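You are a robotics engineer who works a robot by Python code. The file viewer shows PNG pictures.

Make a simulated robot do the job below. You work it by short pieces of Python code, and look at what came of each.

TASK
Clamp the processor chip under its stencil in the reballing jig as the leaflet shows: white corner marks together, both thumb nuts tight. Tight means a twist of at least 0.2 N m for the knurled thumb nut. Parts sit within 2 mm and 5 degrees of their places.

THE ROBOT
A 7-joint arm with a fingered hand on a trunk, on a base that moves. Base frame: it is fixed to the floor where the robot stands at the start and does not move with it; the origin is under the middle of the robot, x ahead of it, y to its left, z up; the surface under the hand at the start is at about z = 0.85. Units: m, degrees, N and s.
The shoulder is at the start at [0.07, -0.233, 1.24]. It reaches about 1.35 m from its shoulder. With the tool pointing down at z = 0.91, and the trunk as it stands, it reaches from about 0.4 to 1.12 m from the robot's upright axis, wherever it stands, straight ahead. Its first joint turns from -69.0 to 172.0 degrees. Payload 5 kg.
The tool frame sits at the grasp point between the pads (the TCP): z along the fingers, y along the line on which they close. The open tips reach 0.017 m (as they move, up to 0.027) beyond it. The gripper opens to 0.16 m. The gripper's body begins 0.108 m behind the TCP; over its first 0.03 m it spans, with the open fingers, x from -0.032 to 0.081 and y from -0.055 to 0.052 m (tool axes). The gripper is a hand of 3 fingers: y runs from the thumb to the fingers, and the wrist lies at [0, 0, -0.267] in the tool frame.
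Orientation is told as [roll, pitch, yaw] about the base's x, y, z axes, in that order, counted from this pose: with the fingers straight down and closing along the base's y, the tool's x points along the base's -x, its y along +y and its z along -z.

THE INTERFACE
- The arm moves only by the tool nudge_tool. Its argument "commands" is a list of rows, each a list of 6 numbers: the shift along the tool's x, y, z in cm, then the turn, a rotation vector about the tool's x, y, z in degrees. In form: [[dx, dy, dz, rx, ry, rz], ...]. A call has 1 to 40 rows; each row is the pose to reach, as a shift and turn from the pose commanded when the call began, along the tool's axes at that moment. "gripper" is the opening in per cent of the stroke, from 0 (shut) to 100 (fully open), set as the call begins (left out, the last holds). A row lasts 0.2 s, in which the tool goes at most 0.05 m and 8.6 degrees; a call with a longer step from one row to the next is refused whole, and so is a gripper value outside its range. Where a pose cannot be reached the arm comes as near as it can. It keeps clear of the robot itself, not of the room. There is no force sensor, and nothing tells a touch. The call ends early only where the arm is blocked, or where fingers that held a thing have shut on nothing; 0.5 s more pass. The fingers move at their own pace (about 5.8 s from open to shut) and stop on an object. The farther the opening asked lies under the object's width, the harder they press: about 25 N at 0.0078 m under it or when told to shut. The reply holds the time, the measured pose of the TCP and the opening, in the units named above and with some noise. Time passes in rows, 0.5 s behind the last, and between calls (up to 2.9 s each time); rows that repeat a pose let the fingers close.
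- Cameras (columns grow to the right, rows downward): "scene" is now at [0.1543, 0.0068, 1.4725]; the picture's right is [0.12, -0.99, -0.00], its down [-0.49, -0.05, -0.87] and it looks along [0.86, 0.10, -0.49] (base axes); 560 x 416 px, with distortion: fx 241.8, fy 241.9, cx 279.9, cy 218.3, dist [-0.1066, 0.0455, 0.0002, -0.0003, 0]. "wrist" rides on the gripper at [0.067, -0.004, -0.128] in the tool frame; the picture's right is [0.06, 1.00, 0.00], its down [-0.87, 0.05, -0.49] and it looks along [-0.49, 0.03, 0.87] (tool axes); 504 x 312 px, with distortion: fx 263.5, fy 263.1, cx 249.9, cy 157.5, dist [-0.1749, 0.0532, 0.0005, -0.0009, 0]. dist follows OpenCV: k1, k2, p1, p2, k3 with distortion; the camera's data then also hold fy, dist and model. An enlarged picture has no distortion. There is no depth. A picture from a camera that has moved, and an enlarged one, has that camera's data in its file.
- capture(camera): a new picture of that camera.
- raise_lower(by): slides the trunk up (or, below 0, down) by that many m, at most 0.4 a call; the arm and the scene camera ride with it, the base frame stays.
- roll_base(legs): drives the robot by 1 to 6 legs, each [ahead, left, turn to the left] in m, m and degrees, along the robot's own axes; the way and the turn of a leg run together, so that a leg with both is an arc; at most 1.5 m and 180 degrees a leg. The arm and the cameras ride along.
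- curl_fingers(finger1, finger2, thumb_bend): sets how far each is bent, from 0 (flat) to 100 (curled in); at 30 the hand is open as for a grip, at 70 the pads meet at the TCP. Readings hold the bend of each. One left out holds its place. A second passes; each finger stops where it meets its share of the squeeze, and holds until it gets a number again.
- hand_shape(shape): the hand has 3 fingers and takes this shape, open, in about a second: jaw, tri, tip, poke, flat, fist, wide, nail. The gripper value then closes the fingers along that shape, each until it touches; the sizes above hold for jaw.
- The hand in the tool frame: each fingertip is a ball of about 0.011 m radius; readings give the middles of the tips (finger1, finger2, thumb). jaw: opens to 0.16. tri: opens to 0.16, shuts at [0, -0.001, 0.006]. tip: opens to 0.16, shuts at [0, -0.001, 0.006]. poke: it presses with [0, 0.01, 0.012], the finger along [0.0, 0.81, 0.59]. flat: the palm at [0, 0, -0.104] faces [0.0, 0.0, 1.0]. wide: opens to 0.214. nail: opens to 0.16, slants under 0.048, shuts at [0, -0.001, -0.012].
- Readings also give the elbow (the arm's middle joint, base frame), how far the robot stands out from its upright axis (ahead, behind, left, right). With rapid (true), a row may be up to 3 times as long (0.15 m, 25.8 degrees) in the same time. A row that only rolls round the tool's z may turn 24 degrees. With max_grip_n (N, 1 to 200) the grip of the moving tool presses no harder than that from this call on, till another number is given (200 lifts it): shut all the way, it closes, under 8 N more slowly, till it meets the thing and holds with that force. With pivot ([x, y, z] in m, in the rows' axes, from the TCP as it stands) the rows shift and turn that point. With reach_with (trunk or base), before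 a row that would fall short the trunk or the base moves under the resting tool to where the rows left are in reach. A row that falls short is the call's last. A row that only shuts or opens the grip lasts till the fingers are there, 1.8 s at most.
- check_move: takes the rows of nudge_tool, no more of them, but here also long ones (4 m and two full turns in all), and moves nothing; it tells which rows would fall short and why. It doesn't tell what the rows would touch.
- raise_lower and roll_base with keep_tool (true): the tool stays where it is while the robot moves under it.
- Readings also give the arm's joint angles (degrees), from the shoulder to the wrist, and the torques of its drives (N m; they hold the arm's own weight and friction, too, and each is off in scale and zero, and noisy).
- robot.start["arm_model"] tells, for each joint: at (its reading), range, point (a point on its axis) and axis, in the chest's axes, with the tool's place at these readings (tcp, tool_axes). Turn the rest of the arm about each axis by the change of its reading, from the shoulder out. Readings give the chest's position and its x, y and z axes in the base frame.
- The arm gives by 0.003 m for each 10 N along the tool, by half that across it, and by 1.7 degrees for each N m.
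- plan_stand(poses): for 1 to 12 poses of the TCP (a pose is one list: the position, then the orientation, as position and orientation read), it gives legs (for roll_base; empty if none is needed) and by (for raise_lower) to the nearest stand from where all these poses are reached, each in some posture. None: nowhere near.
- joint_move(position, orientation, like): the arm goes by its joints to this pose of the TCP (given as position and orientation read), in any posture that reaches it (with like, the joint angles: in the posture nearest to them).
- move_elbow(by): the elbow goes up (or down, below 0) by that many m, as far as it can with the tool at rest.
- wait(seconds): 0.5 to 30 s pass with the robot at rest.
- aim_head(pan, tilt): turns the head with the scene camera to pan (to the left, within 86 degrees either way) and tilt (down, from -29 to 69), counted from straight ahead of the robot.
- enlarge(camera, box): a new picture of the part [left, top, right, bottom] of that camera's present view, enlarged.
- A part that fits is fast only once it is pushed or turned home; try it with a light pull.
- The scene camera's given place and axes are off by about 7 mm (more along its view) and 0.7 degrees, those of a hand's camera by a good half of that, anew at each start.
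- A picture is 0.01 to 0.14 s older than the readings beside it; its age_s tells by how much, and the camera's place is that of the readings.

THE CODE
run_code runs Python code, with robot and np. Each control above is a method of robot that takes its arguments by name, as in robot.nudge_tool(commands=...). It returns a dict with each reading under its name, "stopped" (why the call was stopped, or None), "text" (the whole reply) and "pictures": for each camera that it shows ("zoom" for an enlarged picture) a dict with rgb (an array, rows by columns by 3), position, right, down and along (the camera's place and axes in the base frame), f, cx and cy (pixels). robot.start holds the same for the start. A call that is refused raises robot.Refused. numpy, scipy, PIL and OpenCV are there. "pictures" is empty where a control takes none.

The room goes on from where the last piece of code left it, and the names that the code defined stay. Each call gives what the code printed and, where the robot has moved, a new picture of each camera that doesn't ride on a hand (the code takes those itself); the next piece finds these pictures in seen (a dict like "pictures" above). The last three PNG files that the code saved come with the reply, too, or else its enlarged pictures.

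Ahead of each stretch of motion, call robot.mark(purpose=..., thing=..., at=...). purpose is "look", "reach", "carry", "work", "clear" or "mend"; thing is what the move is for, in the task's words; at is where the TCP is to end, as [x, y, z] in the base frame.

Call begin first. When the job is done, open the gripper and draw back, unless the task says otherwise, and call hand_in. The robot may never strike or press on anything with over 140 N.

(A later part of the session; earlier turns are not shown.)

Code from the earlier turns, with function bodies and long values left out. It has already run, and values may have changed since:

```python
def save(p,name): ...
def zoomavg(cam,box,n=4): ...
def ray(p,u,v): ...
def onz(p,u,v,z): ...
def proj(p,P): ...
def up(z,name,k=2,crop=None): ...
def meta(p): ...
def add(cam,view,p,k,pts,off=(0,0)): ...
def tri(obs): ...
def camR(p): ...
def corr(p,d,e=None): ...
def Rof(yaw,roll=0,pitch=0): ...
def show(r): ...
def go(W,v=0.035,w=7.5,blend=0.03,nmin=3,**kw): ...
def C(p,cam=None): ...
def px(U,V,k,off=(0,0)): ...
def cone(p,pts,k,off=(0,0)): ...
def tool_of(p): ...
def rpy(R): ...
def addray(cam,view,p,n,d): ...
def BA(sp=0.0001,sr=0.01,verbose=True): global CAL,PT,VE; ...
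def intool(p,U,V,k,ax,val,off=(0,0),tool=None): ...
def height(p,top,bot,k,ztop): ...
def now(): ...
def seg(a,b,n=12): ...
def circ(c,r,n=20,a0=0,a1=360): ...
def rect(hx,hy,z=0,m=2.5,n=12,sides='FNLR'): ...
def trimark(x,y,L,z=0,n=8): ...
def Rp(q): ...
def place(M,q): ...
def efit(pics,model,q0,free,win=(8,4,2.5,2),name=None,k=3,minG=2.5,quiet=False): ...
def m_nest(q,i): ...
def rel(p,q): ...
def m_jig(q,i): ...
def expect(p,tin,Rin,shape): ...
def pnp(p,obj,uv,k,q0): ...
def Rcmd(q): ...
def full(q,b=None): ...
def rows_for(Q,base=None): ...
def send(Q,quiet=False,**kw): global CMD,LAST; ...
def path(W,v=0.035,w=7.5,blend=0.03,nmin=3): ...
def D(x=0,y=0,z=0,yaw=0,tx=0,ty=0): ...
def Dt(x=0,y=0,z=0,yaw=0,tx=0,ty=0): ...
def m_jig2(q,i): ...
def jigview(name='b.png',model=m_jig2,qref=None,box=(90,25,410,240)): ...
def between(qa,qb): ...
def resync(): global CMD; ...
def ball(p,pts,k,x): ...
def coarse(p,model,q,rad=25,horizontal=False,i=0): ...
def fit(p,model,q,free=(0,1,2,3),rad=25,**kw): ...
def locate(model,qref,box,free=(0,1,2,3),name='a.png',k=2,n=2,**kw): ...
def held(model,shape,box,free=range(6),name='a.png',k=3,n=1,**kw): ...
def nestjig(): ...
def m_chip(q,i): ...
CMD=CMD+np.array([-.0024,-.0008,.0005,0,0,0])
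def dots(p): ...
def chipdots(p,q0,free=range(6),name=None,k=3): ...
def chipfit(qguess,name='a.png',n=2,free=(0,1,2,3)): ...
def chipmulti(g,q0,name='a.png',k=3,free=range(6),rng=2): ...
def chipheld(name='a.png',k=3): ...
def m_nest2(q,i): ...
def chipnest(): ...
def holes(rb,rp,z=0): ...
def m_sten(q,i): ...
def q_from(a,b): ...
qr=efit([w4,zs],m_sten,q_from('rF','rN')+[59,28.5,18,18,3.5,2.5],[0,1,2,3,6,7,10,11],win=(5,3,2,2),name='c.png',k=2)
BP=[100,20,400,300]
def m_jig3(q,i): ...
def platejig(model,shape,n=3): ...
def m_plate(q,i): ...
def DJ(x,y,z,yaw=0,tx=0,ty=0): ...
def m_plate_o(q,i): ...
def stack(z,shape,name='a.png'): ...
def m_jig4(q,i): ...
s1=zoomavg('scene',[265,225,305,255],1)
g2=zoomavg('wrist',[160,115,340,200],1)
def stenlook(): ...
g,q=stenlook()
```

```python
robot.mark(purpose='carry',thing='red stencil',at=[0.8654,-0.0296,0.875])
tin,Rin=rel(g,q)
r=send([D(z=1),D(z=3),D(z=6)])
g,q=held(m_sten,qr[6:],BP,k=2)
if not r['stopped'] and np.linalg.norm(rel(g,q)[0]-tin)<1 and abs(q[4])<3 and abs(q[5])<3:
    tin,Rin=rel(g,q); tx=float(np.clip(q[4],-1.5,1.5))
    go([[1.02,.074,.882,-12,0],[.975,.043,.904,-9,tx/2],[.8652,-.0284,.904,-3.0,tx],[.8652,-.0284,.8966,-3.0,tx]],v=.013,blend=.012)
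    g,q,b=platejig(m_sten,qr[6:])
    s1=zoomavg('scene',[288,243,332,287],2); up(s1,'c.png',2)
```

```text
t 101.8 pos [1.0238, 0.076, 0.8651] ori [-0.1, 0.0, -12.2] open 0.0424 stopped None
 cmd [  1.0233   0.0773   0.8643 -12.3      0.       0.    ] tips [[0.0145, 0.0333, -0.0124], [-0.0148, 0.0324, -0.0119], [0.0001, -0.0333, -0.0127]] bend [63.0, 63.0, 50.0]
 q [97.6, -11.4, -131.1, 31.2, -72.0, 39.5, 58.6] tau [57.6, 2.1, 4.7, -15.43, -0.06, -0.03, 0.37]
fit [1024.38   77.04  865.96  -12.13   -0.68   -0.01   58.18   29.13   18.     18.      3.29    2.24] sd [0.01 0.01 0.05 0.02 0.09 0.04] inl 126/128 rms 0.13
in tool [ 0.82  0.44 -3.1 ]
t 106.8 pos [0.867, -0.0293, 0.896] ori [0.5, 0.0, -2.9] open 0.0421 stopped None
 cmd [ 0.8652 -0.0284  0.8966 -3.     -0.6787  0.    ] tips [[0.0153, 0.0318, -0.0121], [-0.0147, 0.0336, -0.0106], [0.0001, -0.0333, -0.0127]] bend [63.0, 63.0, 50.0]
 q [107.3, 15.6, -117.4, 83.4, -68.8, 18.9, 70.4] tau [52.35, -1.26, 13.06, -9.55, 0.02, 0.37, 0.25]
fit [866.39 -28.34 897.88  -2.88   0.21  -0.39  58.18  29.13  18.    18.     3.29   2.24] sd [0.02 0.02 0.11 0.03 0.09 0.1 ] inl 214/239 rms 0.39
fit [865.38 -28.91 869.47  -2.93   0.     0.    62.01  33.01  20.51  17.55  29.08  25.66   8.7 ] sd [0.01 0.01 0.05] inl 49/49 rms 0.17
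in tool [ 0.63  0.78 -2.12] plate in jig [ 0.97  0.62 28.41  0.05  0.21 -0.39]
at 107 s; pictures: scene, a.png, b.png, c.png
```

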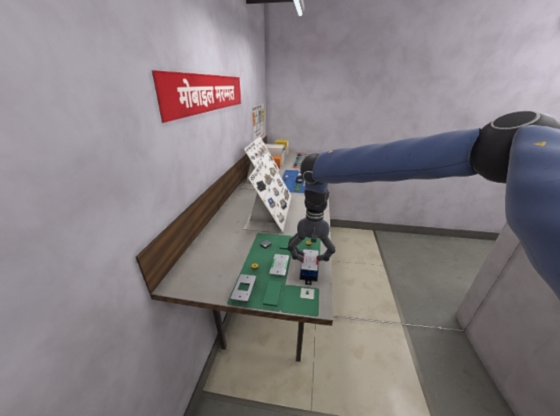

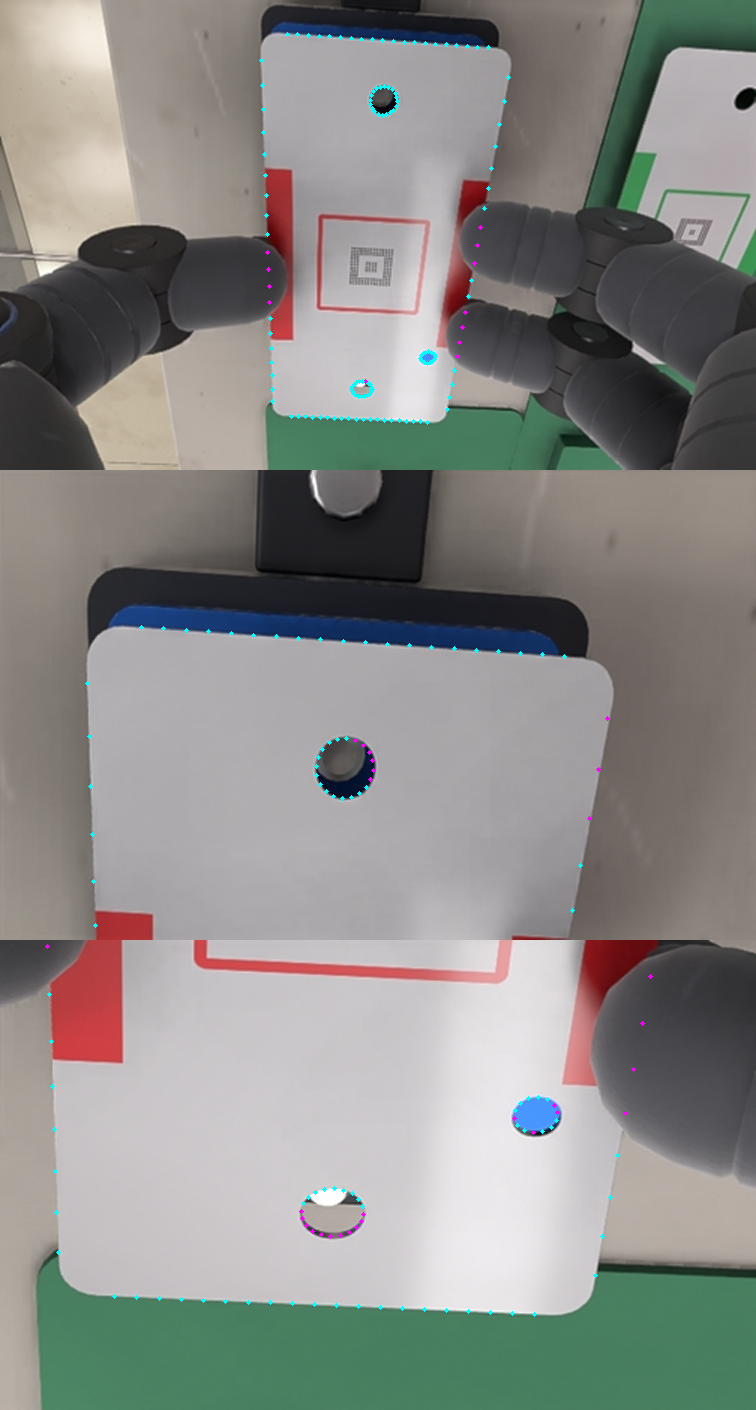

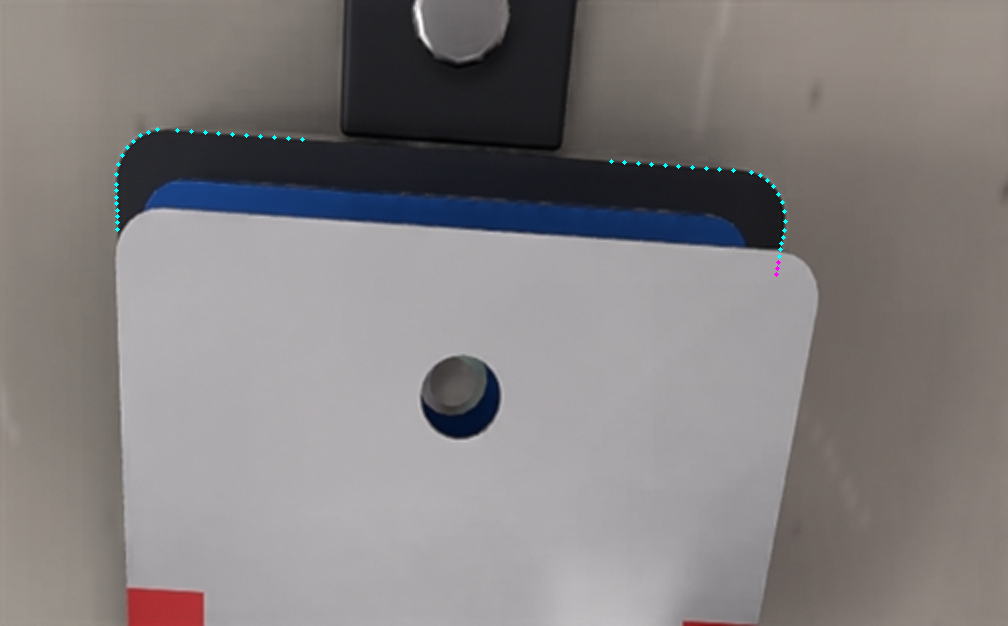

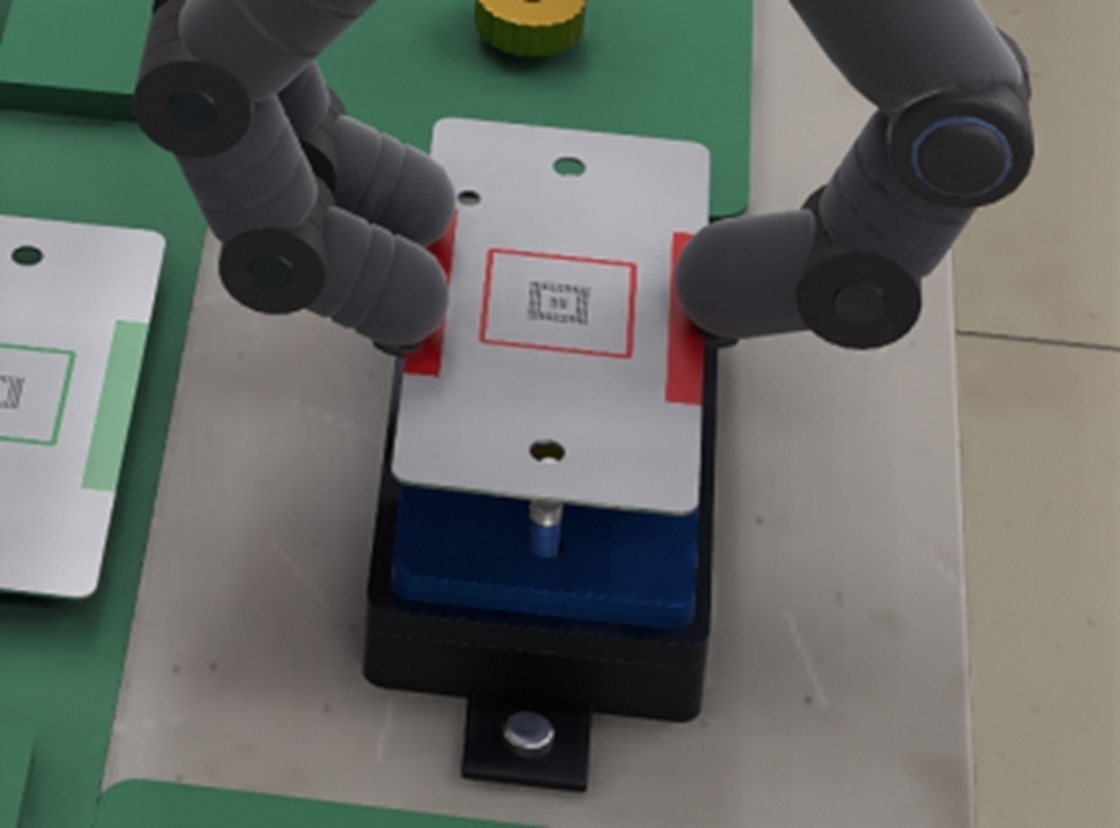

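```python
qr[6:]=[58.05,29.03,18,18,3.36,2.36]; tin,Rin=rel(g,q)
send([DJ(-.4,-.2,-.4),DJ(-.7,-.35,-.8),DJ(-.7,-.35,-1.2)])
g,q,b=platejig(m_sten,qr[6:],n=2)
if np.hypot(b[0],b[1])<0.9:
    send([D(z=-1.2),D(z=-2.5),D(z=-4),D(z=-6)])
    g,q,b=platejig(m_sten,qr[6:],n=2)
```

```text
t 107.7 pos [0.8649, -0.0295, 0.8972] ori [0.6, -0.1, -2.9] open 0.0421 stopped None
 cmd [ 0.8645 -0.0287  0.8954 -3.     -0.6787  0.    ] tips [[0.0153, 0.0318, -0.0121], [-0.0147, 0.0336, -0.0106], [0.0001, -0.0333, -0.0127]] bend [63.0, 63.0, 50.0]
 q [107.3, 15.8, -117.3, 83.7, -68.7, 18.7, 70.6] tau [51.76, 0.11, 12.96, -7.54, 0.18, -0.17, 0.47]
fit [864.84 -29.5  899.01  -2.94   0.33  -0.33  58.05  29.03  18.    18.     3.36   2.36] sd [0.02 0.02 0.07 0.02 0.07 0.06] inl 229/241 rms 0.33
fit [865.69 -29.69 870.08  -2.93   0.     0.    62.01  33.01  20.51  17.55  29.08  25.66   8.7 ] sd [0.   0.01 0.03] inl 43/45 rms 0.10
in tool [ 0.81  0.79 -2.72] plate in jig [-0.86  0.14 28.94 -0.01  0.33 -0.33]
t 108.7 pos [0.8658, -0.0298, 0.8936] ori [0.6, -0.1, -2.9] open 0.0421 stopped None
 cmd [ 0.8645 -0.0287  0.8894 -3.     -0.6787  0.    ] tips [[0.0153, 0.0318, -0.0121], [-0.0147, 0.0336, -0.0106], [0.0001, -0.0333, -0.0127]] bend [63.0, 63.0, 50.0]
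 q [107.1, 15.8, -117.3, 83.7, -68.6, 18.5, 70.6] tau [46.45, -2.14, 11.55, -3.9, -0.28, 1.28, 0.41]
fit [865.52 -27.36 895.88  -2.99   0.25  -0.02  58.05  29.03  18.    18.     3.36   2.36] sd [0.02 0.02 0.06 0.02 0.07 0.05] inl 227/240 rms 0.33
fit [866.25 -27.52 869.71  -2.93   0.     0.    62.01  33.01  20.51  17.55  29.08  25.66   8.7 ] sd [0.01 0.01 0.05] inl 44/45 rms 0.15
in tool [ 0.79  0.8  -2.86] plate in jig [-0.73  0.13 26.17 -0.06  0.25 -0.02]
at 109 s; pictures: scene, a.png, b.png
```

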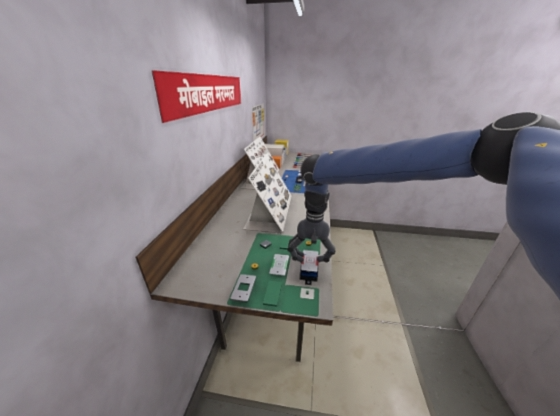

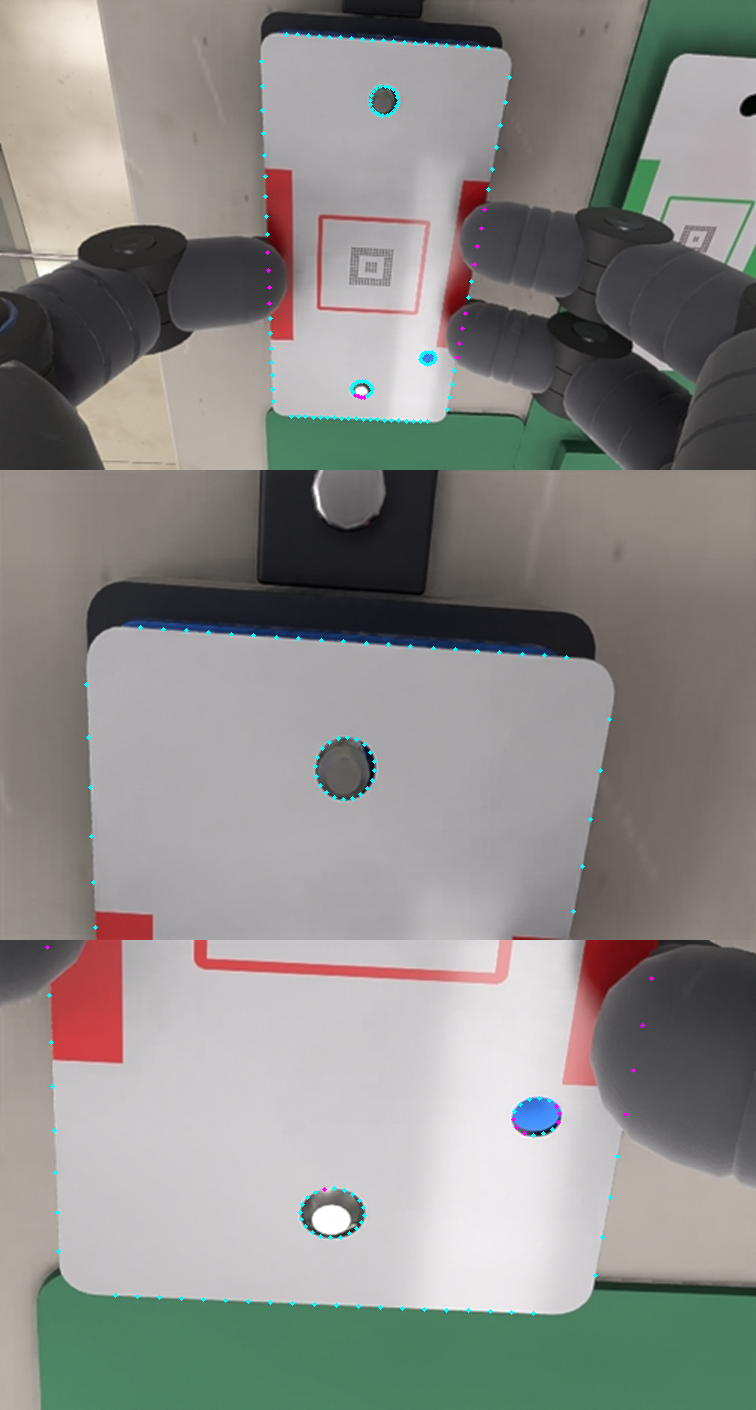

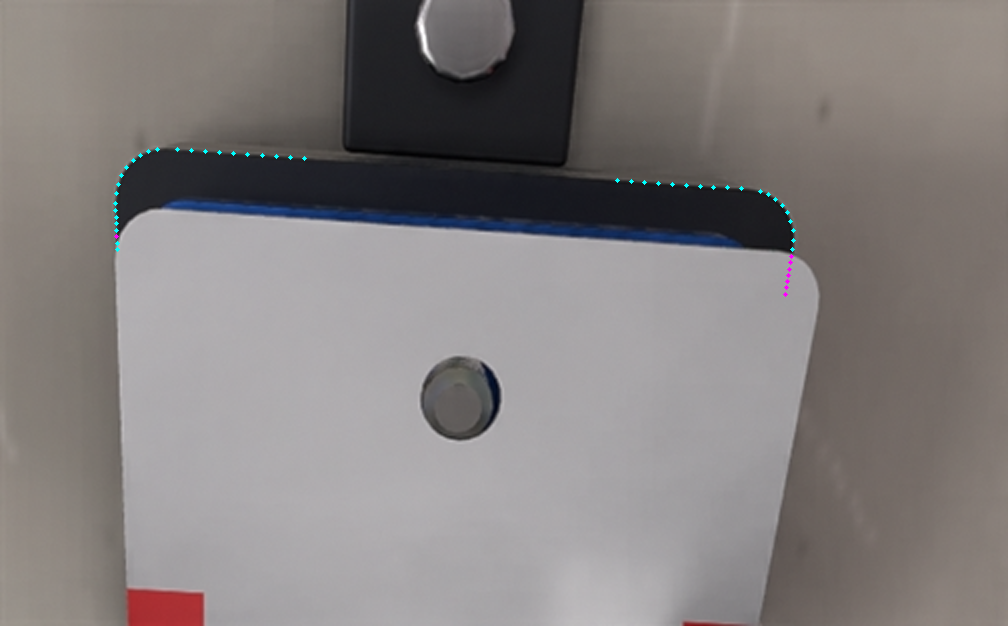

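```python
send([DJ(.2,0,1.5),DJ(.5,-.05,2.6),DJ(.5,-.05,2.6)])
g,q,b=platejig(m_sten,qr[6:],n=2)
```

```text
t 109.4 pos [0.8656, -0.0299, 0.8938] ori [0.6, 0.0, -2.9] open 0.0421 stopped None
 cmd [ 0.865  -0.0288  0.892  -3.     -0.6787  0.    ] tips [[0.0153, 0.0318, -0.0121], [-0.0147, 0.0336, -0.0106], [0.0001, -0.0333, -0.0127]] bend [63.0, 63.0, 50.0]
 q [107.1, 15.8, -117.2, 83.7, -68.7, 18.5, 70.6] tau [50.02, -0.68, 12.58, -4.6, -0.32, 0.81, 0.47]
fit [865.43 -27.45 896.    -2.99   0.21  -0.02  58.05  29.03  18.    18.     3.36   2.36] sd [0.02 0.02 0.07 0.02 0.08 0.06] inl 227/240 rms 0.33
fit [866.28 -27.59 869.73  -2.93   0.     0.    62.01  33.01  20.51  17.55  29.08  25.66   8.7 ] sd [0.01 0.01 0.08] inl 45/46 rms 0.24
in tool [ 0.8   0.81 -2.83] plate in jig [-0.86  0.1  26.27 -0.06  0.21 -0.02]
at 109 s; pictures: scene, a.png, b.png
```

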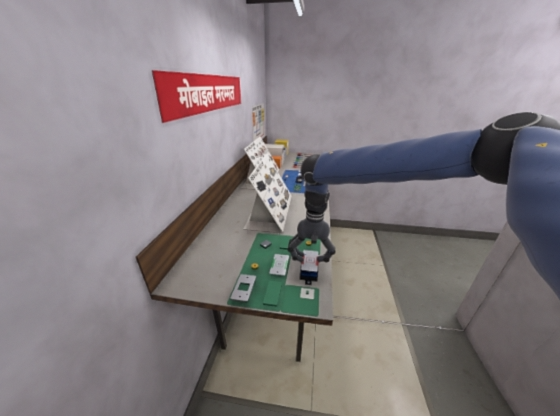

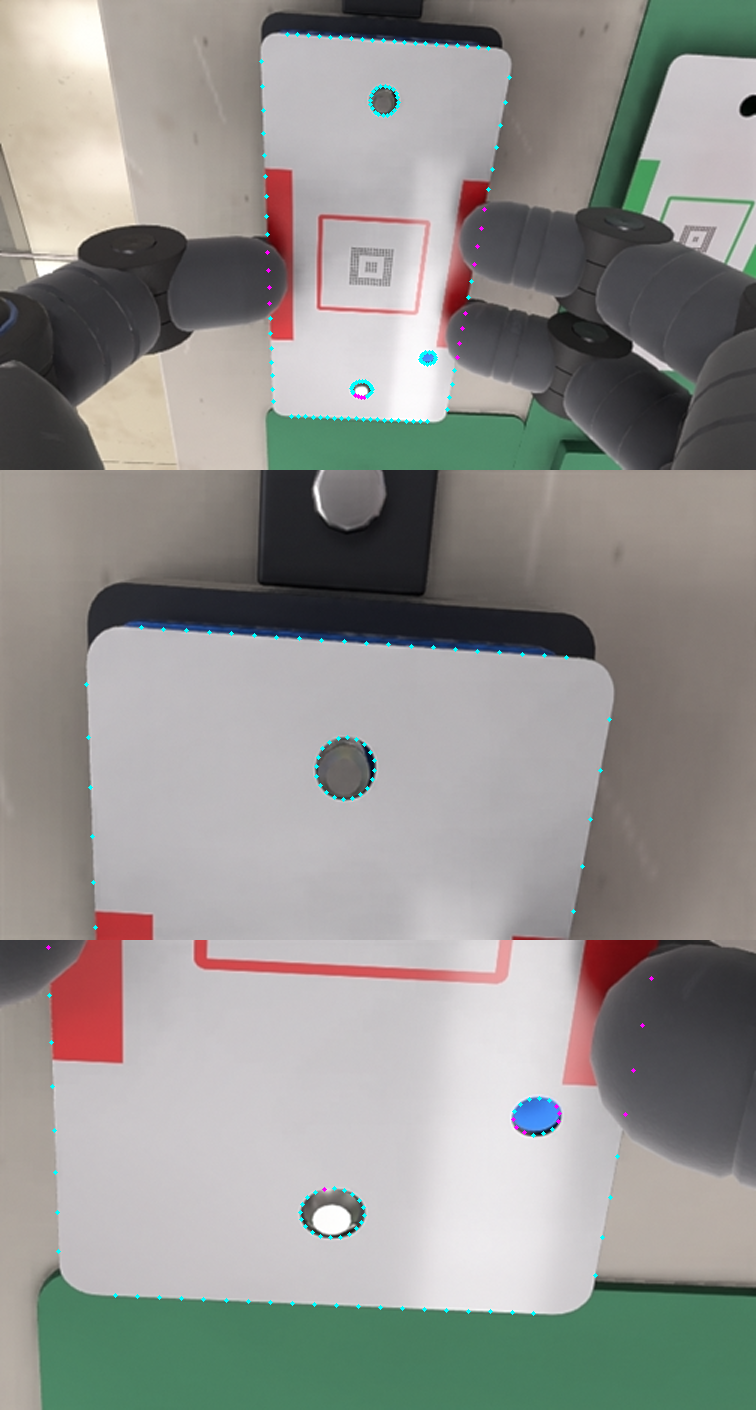

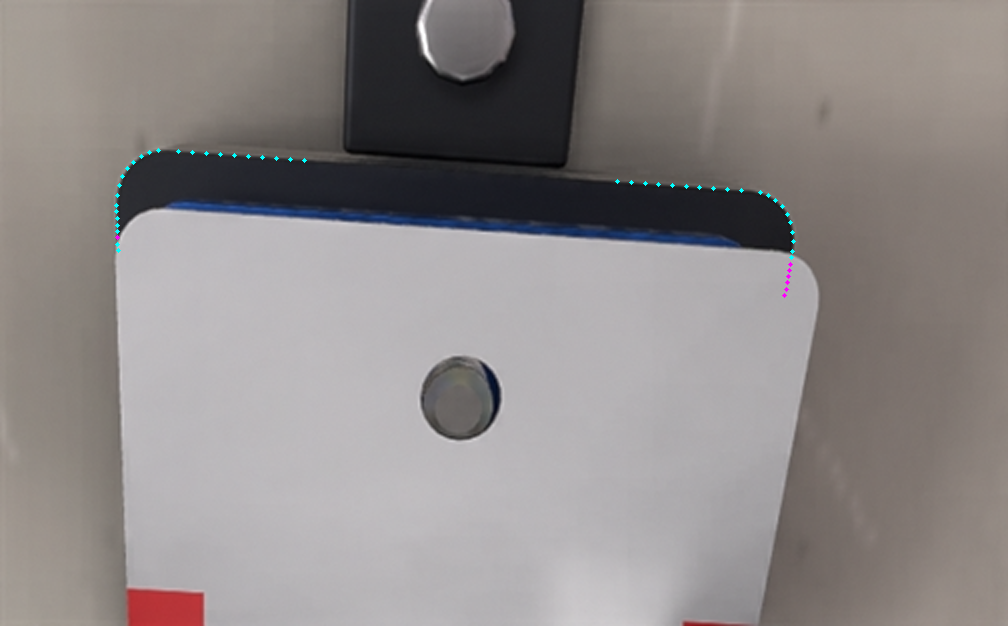

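```python
import inspect
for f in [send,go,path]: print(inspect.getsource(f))
robot.mark(purpose='carry',thing='red stencil',at=[0.865,-0.0288,0.8755])
r=send([D(0,0,1.0),D(0.2,0,1.8)])
g,q,b=platejig(m_sten,qr[6:],n=2)
```

```text
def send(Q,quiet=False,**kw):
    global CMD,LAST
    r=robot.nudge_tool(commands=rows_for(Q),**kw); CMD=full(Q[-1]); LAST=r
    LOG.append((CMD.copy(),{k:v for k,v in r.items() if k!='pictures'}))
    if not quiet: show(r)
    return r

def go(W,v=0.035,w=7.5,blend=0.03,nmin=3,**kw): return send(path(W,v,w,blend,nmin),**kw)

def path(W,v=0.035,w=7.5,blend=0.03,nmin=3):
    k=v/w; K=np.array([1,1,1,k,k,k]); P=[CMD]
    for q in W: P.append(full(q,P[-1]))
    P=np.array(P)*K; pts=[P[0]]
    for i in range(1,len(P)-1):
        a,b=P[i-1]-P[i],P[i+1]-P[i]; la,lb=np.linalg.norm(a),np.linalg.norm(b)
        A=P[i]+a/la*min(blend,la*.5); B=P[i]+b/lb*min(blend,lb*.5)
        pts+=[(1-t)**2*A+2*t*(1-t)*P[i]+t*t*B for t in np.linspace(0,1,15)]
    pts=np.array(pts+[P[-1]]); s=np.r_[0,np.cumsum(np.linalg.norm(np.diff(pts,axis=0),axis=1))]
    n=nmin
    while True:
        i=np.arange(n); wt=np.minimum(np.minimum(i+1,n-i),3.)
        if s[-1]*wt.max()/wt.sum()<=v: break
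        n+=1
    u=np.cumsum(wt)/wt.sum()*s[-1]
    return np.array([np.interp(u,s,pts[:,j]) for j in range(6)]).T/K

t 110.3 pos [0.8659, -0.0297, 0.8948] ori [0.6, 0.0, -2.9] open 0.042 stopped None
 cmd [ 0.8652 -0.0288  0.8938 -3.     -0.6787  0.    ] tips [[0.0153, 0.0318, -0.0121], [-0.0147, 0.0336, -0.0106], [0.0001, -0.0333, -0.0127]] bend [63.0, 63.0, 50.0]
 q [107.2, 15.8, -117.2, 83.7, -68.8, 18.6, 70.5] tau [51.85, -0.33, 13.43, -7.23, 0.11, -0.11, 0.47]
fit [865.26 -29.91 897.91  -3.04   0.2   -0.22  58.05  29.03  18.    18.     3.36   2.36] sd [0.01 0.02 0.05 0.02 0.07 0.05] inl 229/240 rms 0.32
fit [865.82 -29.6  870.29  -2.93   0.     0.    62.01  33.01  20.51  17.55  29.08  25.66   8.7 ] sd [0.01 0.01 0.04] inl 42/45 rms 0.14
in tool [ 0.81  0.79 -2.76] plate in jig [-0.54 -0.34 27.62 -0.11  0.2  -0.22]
at 110 s; pictures: scene, a.png, b.png
```

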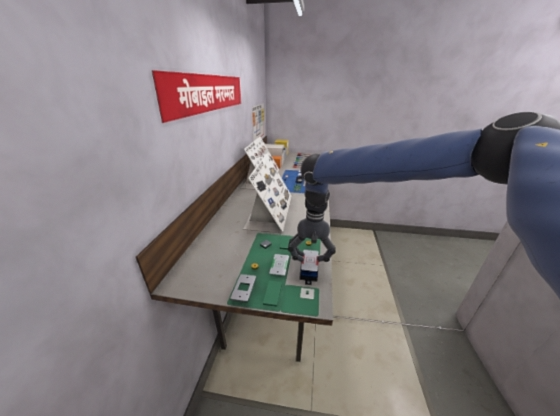

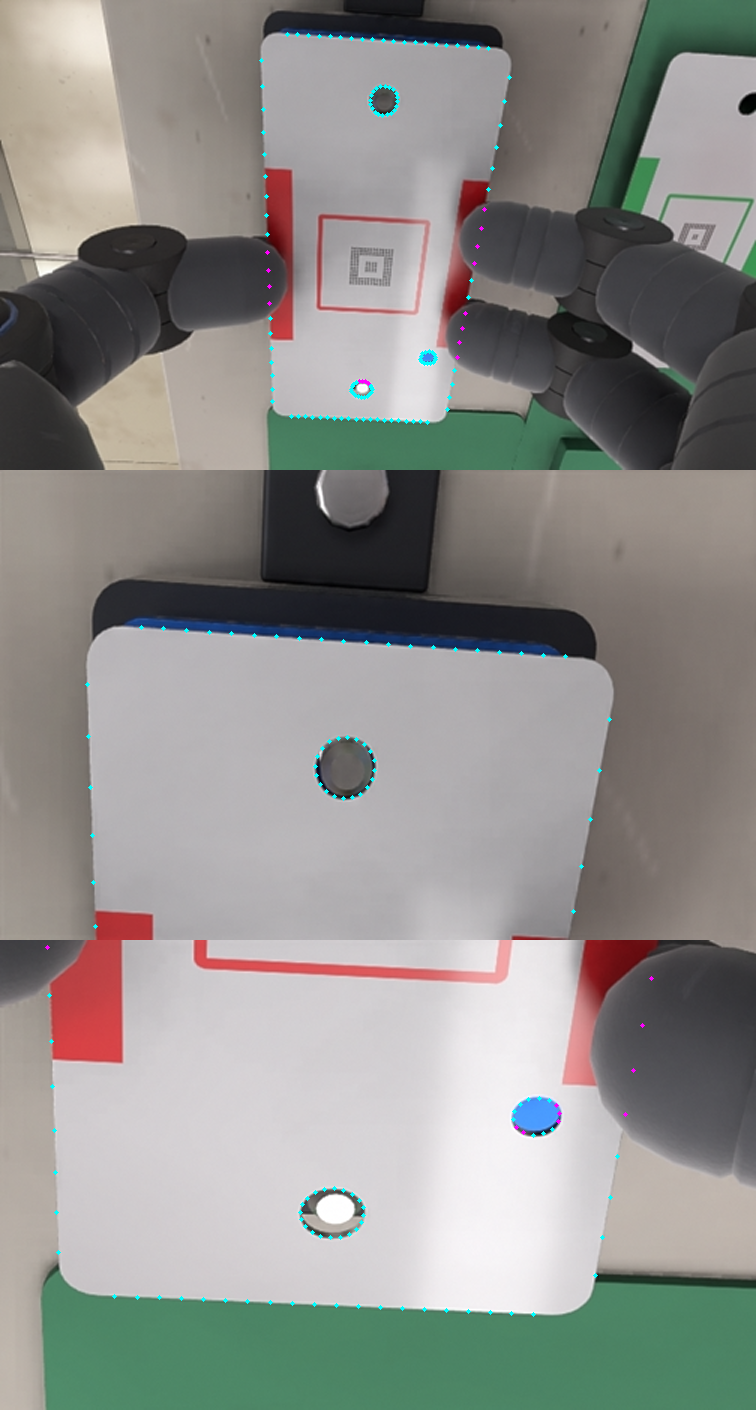

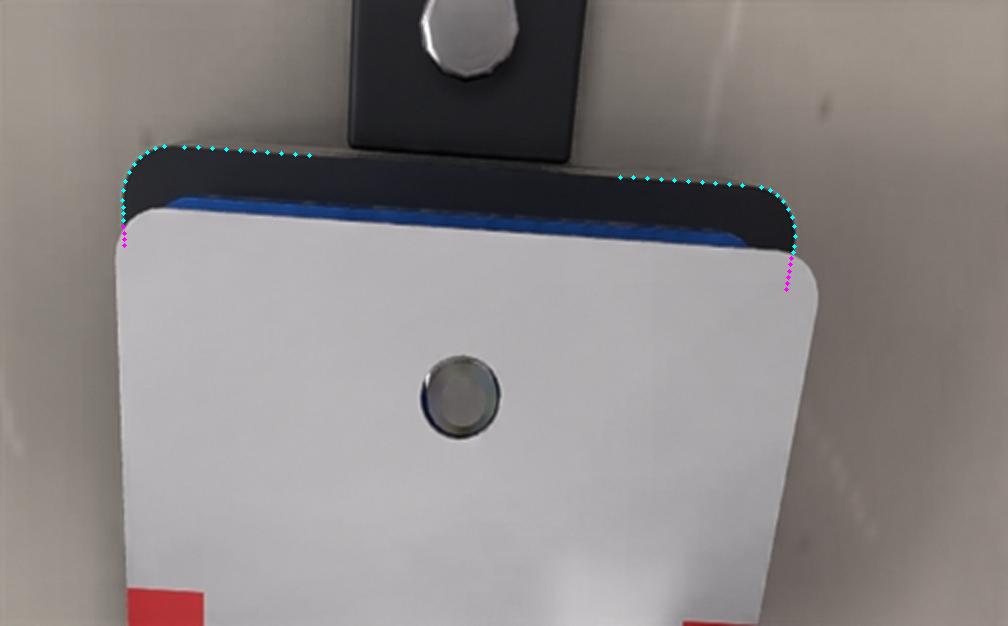

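```python
r=send([DJ(0.35,0.25,-0.3),DJ(0.35,0.25,-1.5),DJ(0.35,0.25,-3),DJ(0.35,0.25,-4.2)])
g,q,b=platejig(m_sten,qr[6:],n=2)
```

```text
t 111.4 pos [0.8669, -0.029, 0.8912] ori [0.5, -0.1, -2.9] open 0.0419 stopped None
 cmd [ 0.8655 -0.0286  0.8896 -3.     -0.6787  0.    ] tips [[0.0153, 0.0318, -0.0121], [-0.0147, 0.0336, -0.0106], [-0.0004, -0.0338, -0.0115]] bend [63.0, 63.0, 50.0]
 q [106.9, 15.7, -117.2, 83.5, -68.7, 18.3, 70.5] tau [51.31, -1.07, 13.56, -6.97, 0.57, -0.02, 0.51]
fit [866.59 -27.93 892.31  -2.98   0.25  -0.2   58.05  29.03  18.    18.     3.36   2.36] sd [0.02 0.02 0.06 0.03 0.08 0.06] inl 214/230 rms 0.35
fit [866.78 -28.55 869.04  -2.93   0.     0.    62.01  33.01  20.51  17.55  29.08  25.66   8.7 ] sd [0.   0.01 0.03] inl 46/47 rms 0.12
in tool [ 0.82  0.68 -2.74] plate in jig [-0.23  0.61 23.27 -0.05  0.25 -0.2 ]
at 111 s; pictures: scene, a.png, b.png
```

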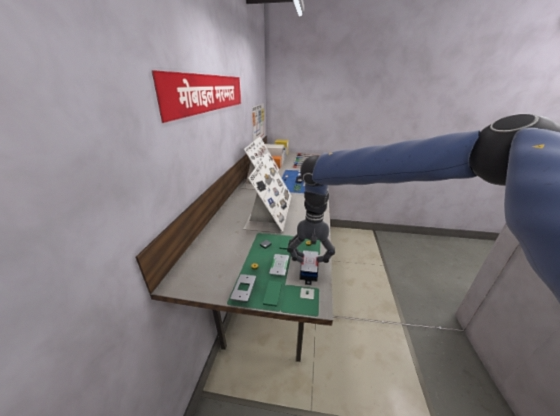

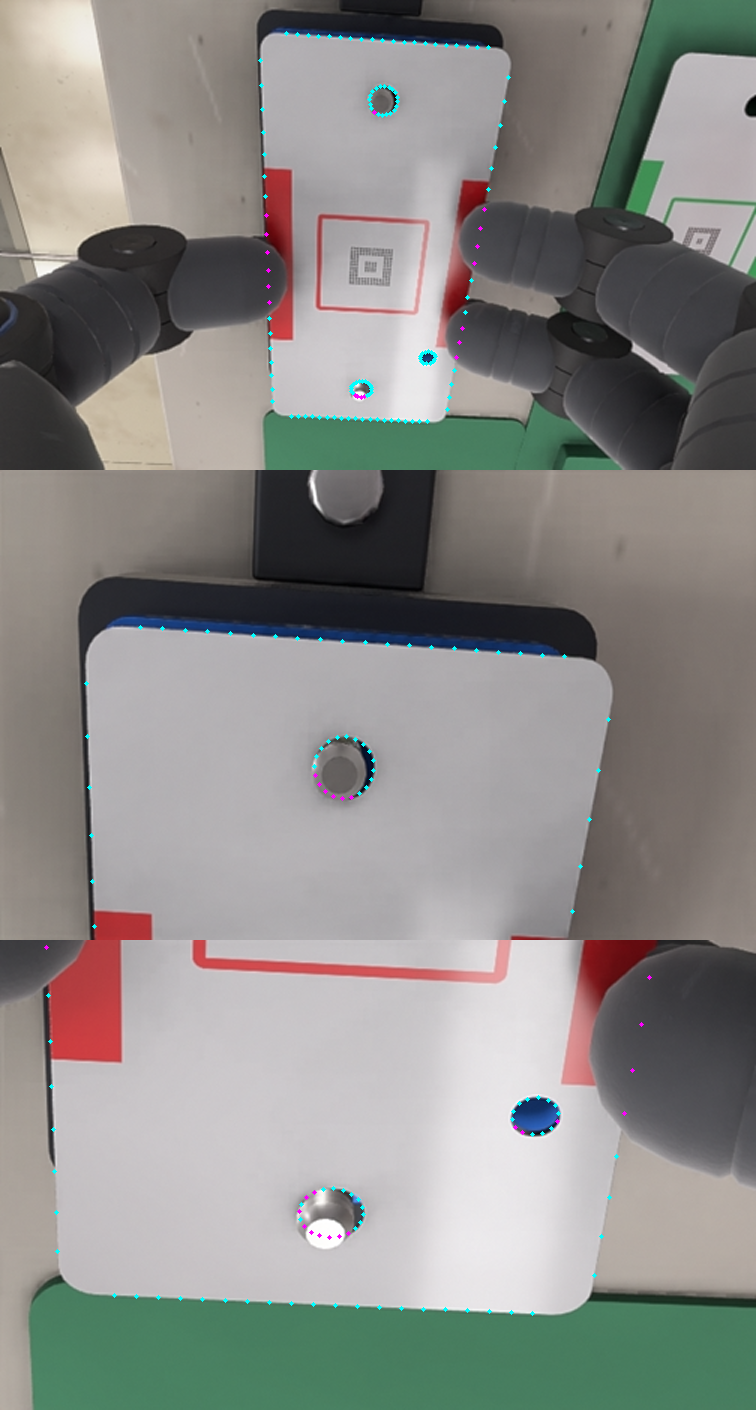

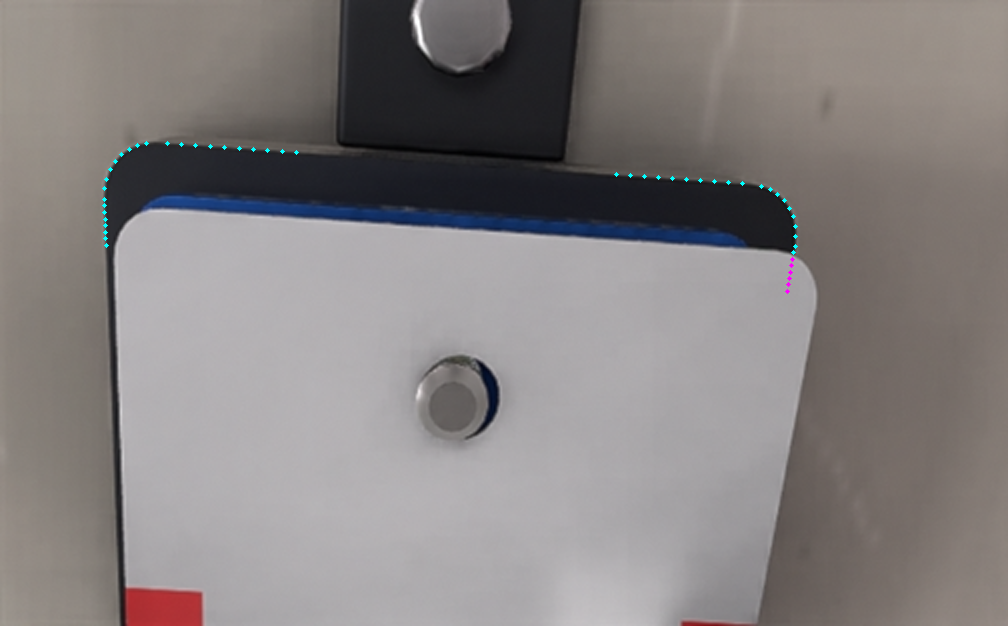

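```python
r=send([DJ(0,-0.4,-1.5),DJ(0,-0.45,-4),DJ(0,-0.45,-6.5),DJ(0,-0.45,-8.3)])
g,q,b=platejig(m_sten,qr[6:],n=2)
```

```text
t 112.7 pos [0.8656, -0.0285, 0.8817] ori [0.6, -0.1, -2.9] open 0.0414 stopped None
 cmd [ 0.8655 -0.029   0.8813 -3.     -0.6787  0.    ] tips [[0.0143, 0.0321, -0.0104], [-0.0147, 0.0336, -0.0106], [-0.0004, -0.0338, -0.0115]] bend [64.0, 63.0, 50.0]
 q [106.3, 15.7, -117.3, 83.4, -68.4, 17.8, 70.5] tau [51.82, -0.49, 12.88, -7.82, 0.24, -0.14, 0.36]
fit [865.41 -28.63 884.45  -2.97  -0.11  -0.17  58.05  29.03  18.    18.     3.36   2.36] sd [0.02 0.02 0.06 0.02 0.08 0.05] inl 206/232 rms 0.38
fit [865.53 -29.23 869.96  -2.93   0.     0.    62.01  33.01  20.51  17.55  29.08  25.66   8.7 ] sd [0.01 0.01 0.03] inl 48/50 rms 0.14
in tool [ 0.81  0.67 -2.63] plate in jig [-0.15  0.59 14.49 -0.04 -0.11 -0.17]
at 113 s; pictures: scene, a.png, b.png
```

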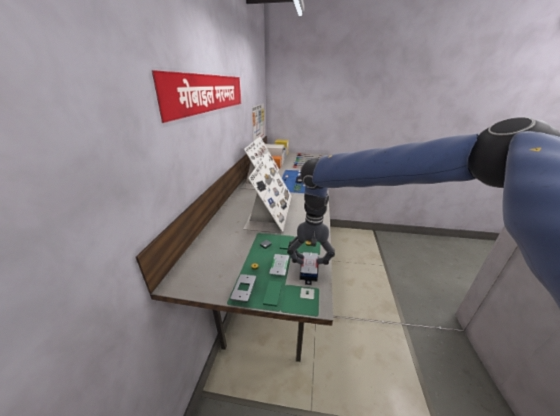

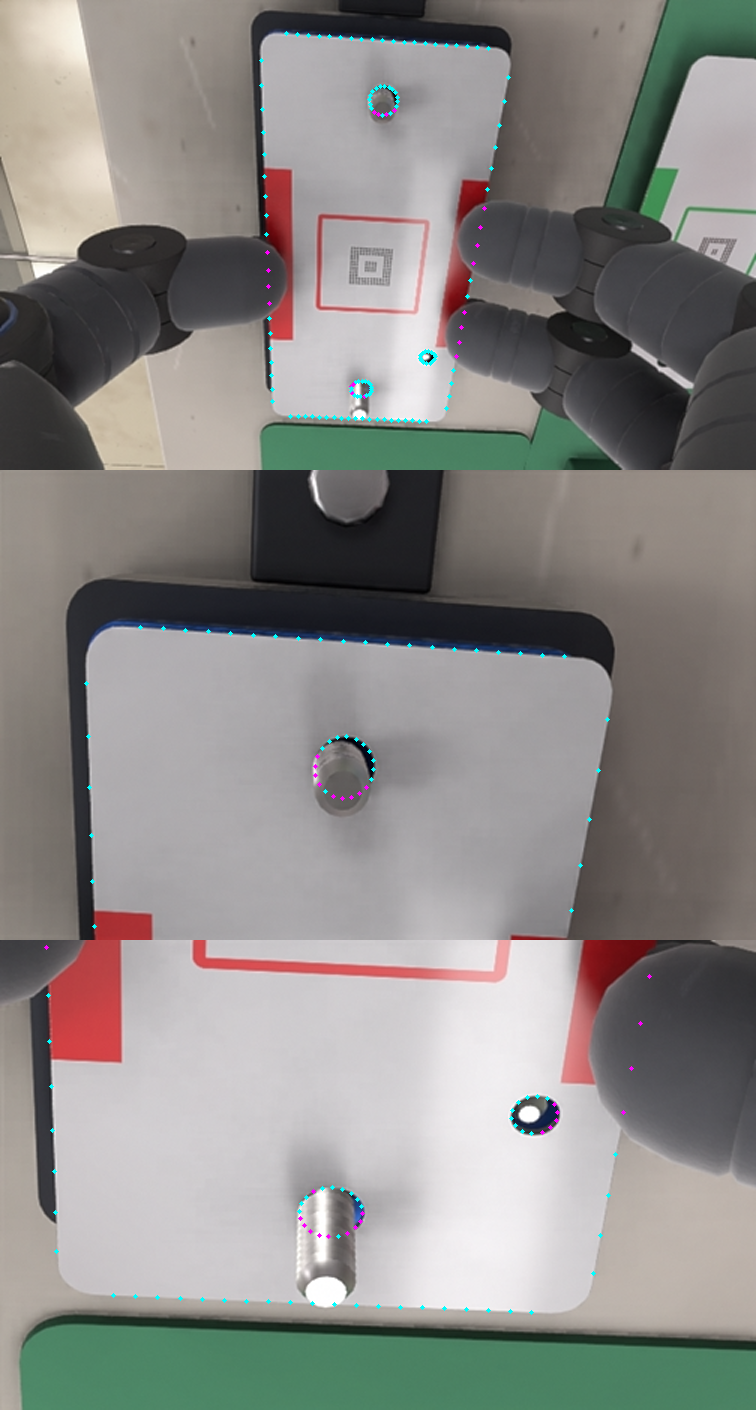

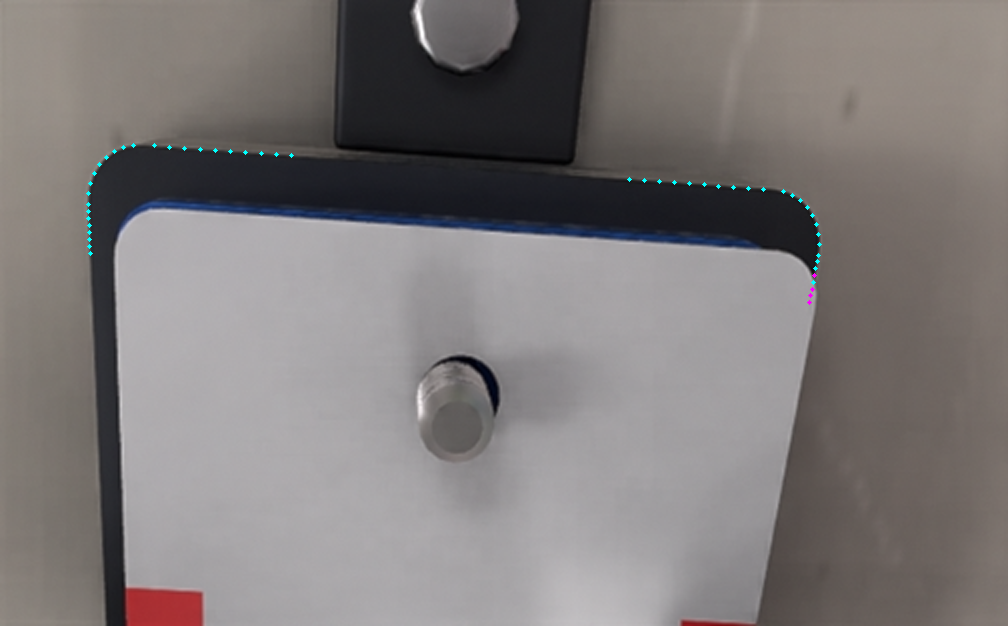

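```python
r=send([DJ(0,-0.4,-0.8),DJ(0,-0.45,-2.5),DJ(0,-0.45,-4.5),DJ(0,-0.45,-5.9)])
g,q,b=platejig(m_sten,qr[6:],n=2)
```

```text
t 113.9 pos [0.8658, -0.0303, 0.8765] ori [0.6, 0.0, -2.9] open 0.0423 stopped None
 cmd [ 0.8655 -0.0295  0.8754 -3.     -0.6787  0.    ] tips [[0.0152, 0.0296, -0.0122], [-0.0142, 0.0334, -0.0108], [-0.0008, -0.0336, -0.0133]] bend [65.0, 62.0, 50.0]
 q [105.8, 15.8, -117.4, 83.4, -68.1, 17.5, 70.4] tau [52.22, -1.15, 13.01, -7.55, 0.17, -0.09, 0.44]
fit [866.74 -29.48 877.64  -3.1   -0.45  -0.15  58.05  29.03  18.    18.     3.36   2.36] sd [0.02 0.02 0.06 0.02 0.09 0.05] inl 208/222 rms 0.36
fit [866.88 -29.53 869.04  -2.93   0.     0.    62.01  33.01  20.51  17.55  29.08  25.66   8.7 ] sd [0.   0.   0.02] inl 52/52 rms 0.10
in tool [ 0.81  1.7  -2.87] plate in jig [-0.15  0.05  8.61 -0.17 -0.45 -0.15]
at 114 s; pictures: scene, a.png, b.png
```

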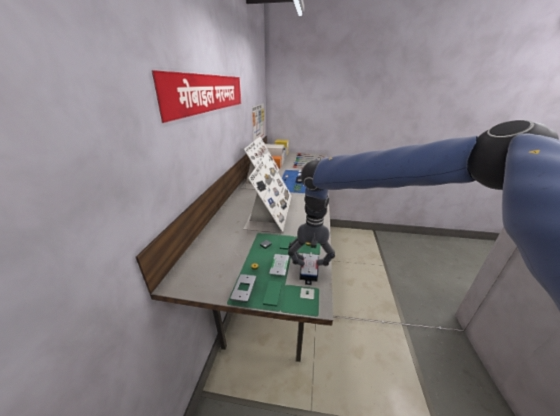

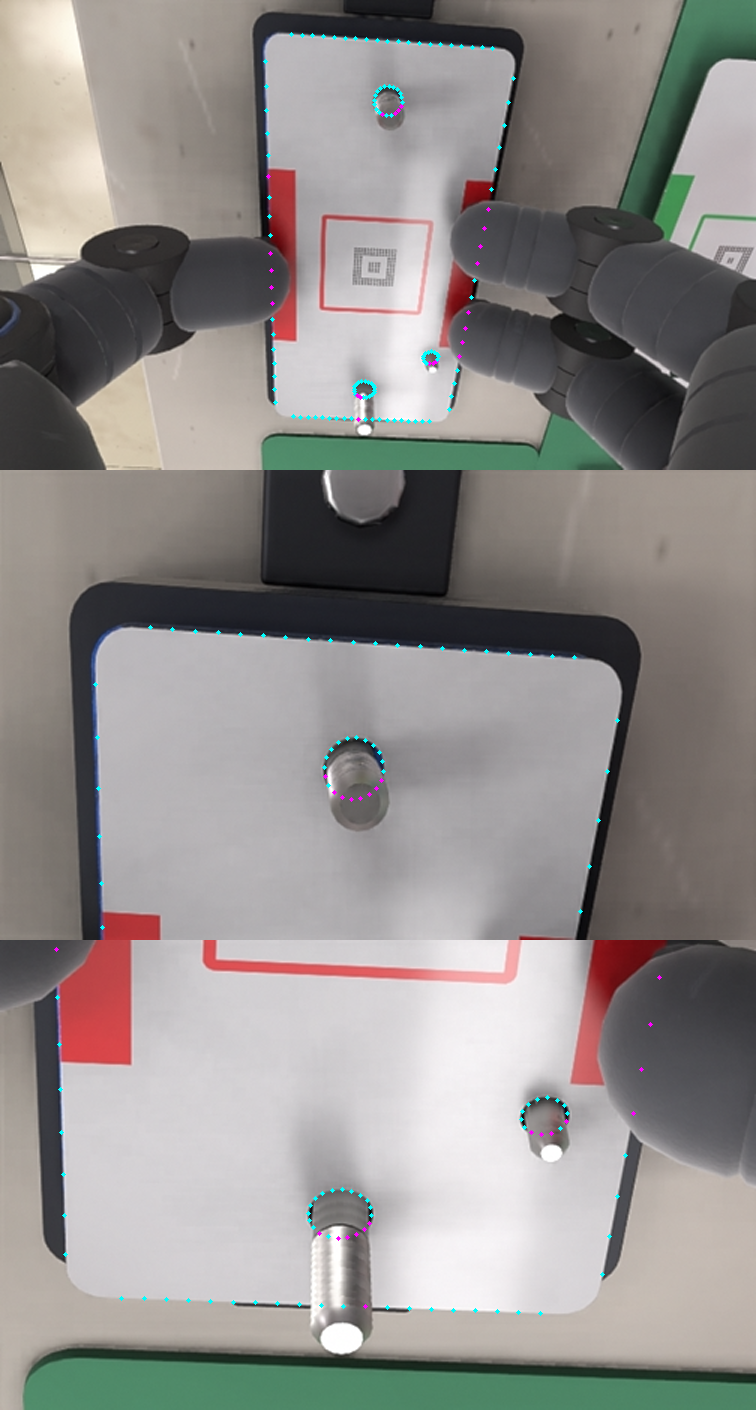

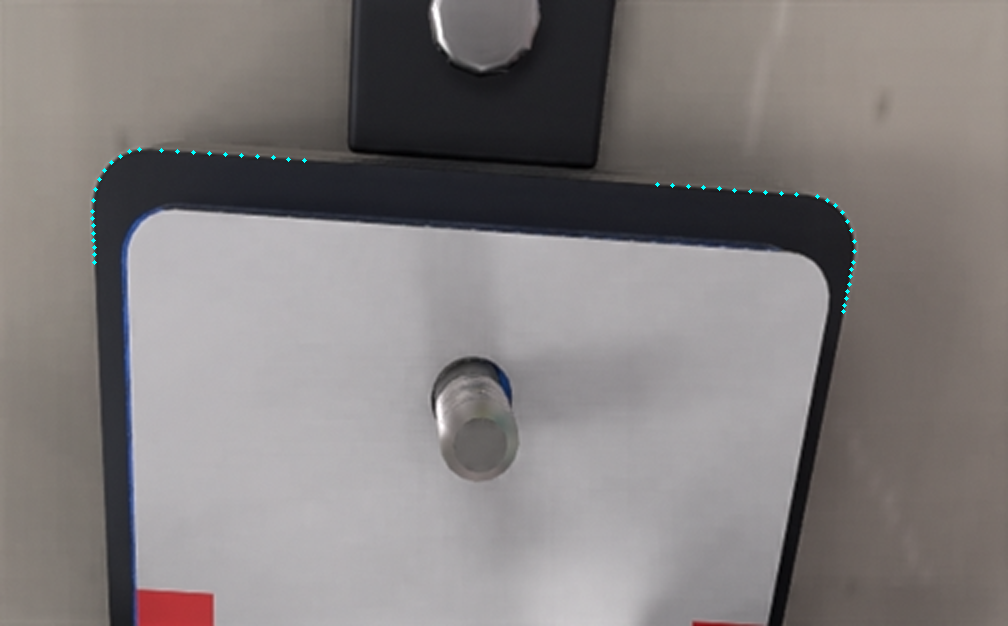

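```python
robot.mark(purpose='clear',thing='red stencil',at=[0.8655,-0.029,0.92])
r=send([DJ(0,0.3,0),DJ(0,0.5,0.3),DJ(0,0.5,0.8),DJ(0,0.5,1.0)],gripper=35)
g,q,b=platejig(m_sten,qr[6:],n=2)
```

```text
t 115.6 pos [0.8666, -0.0292, 0.8766] ori [0.6, -0.1, -2.9] open 0.0571 stopped None
 cmd [ 0.8655 -0.029   0.8764 -3.     -0.6787  0.    ] tips [[0.0144, 0.0401, -0.0049], [-0.0156, 0.0386, -0.0061], [-0.0002, -0.0402, -0.0074]] bend [57.0, 58.0, 42.0]
 q [105.9, 15.7, -117.3, 83.3, -68.2, 17.5, 70.5] tau [51.6, -0.94, 12.72, -7.41, 0.07, -0.2, 0.36]
fit [865.82 -29.65 876.68  -3.03  -0.11   0.03  58.05  29.03  18.    18.     3.36   2.36] sd [0.02 0.02 0.06 0.02 0.08 0.05] inl 212/238 rms 0.35
fit [865.5  -30.09 869.49  -2.93   0.     0.    62.01  33.01  20.51  17.55  29.08  25.66   8.7 ] sd [0.   0.01 0.02] inl 52/52 rms 0.13
in tool [ 0.27  0.93 -0.83] plate in jig [ 0.29  0.46  7.2  -0.1  -0.11  0.03]
at 116 s; pictures: scene, a.png, b.png
```

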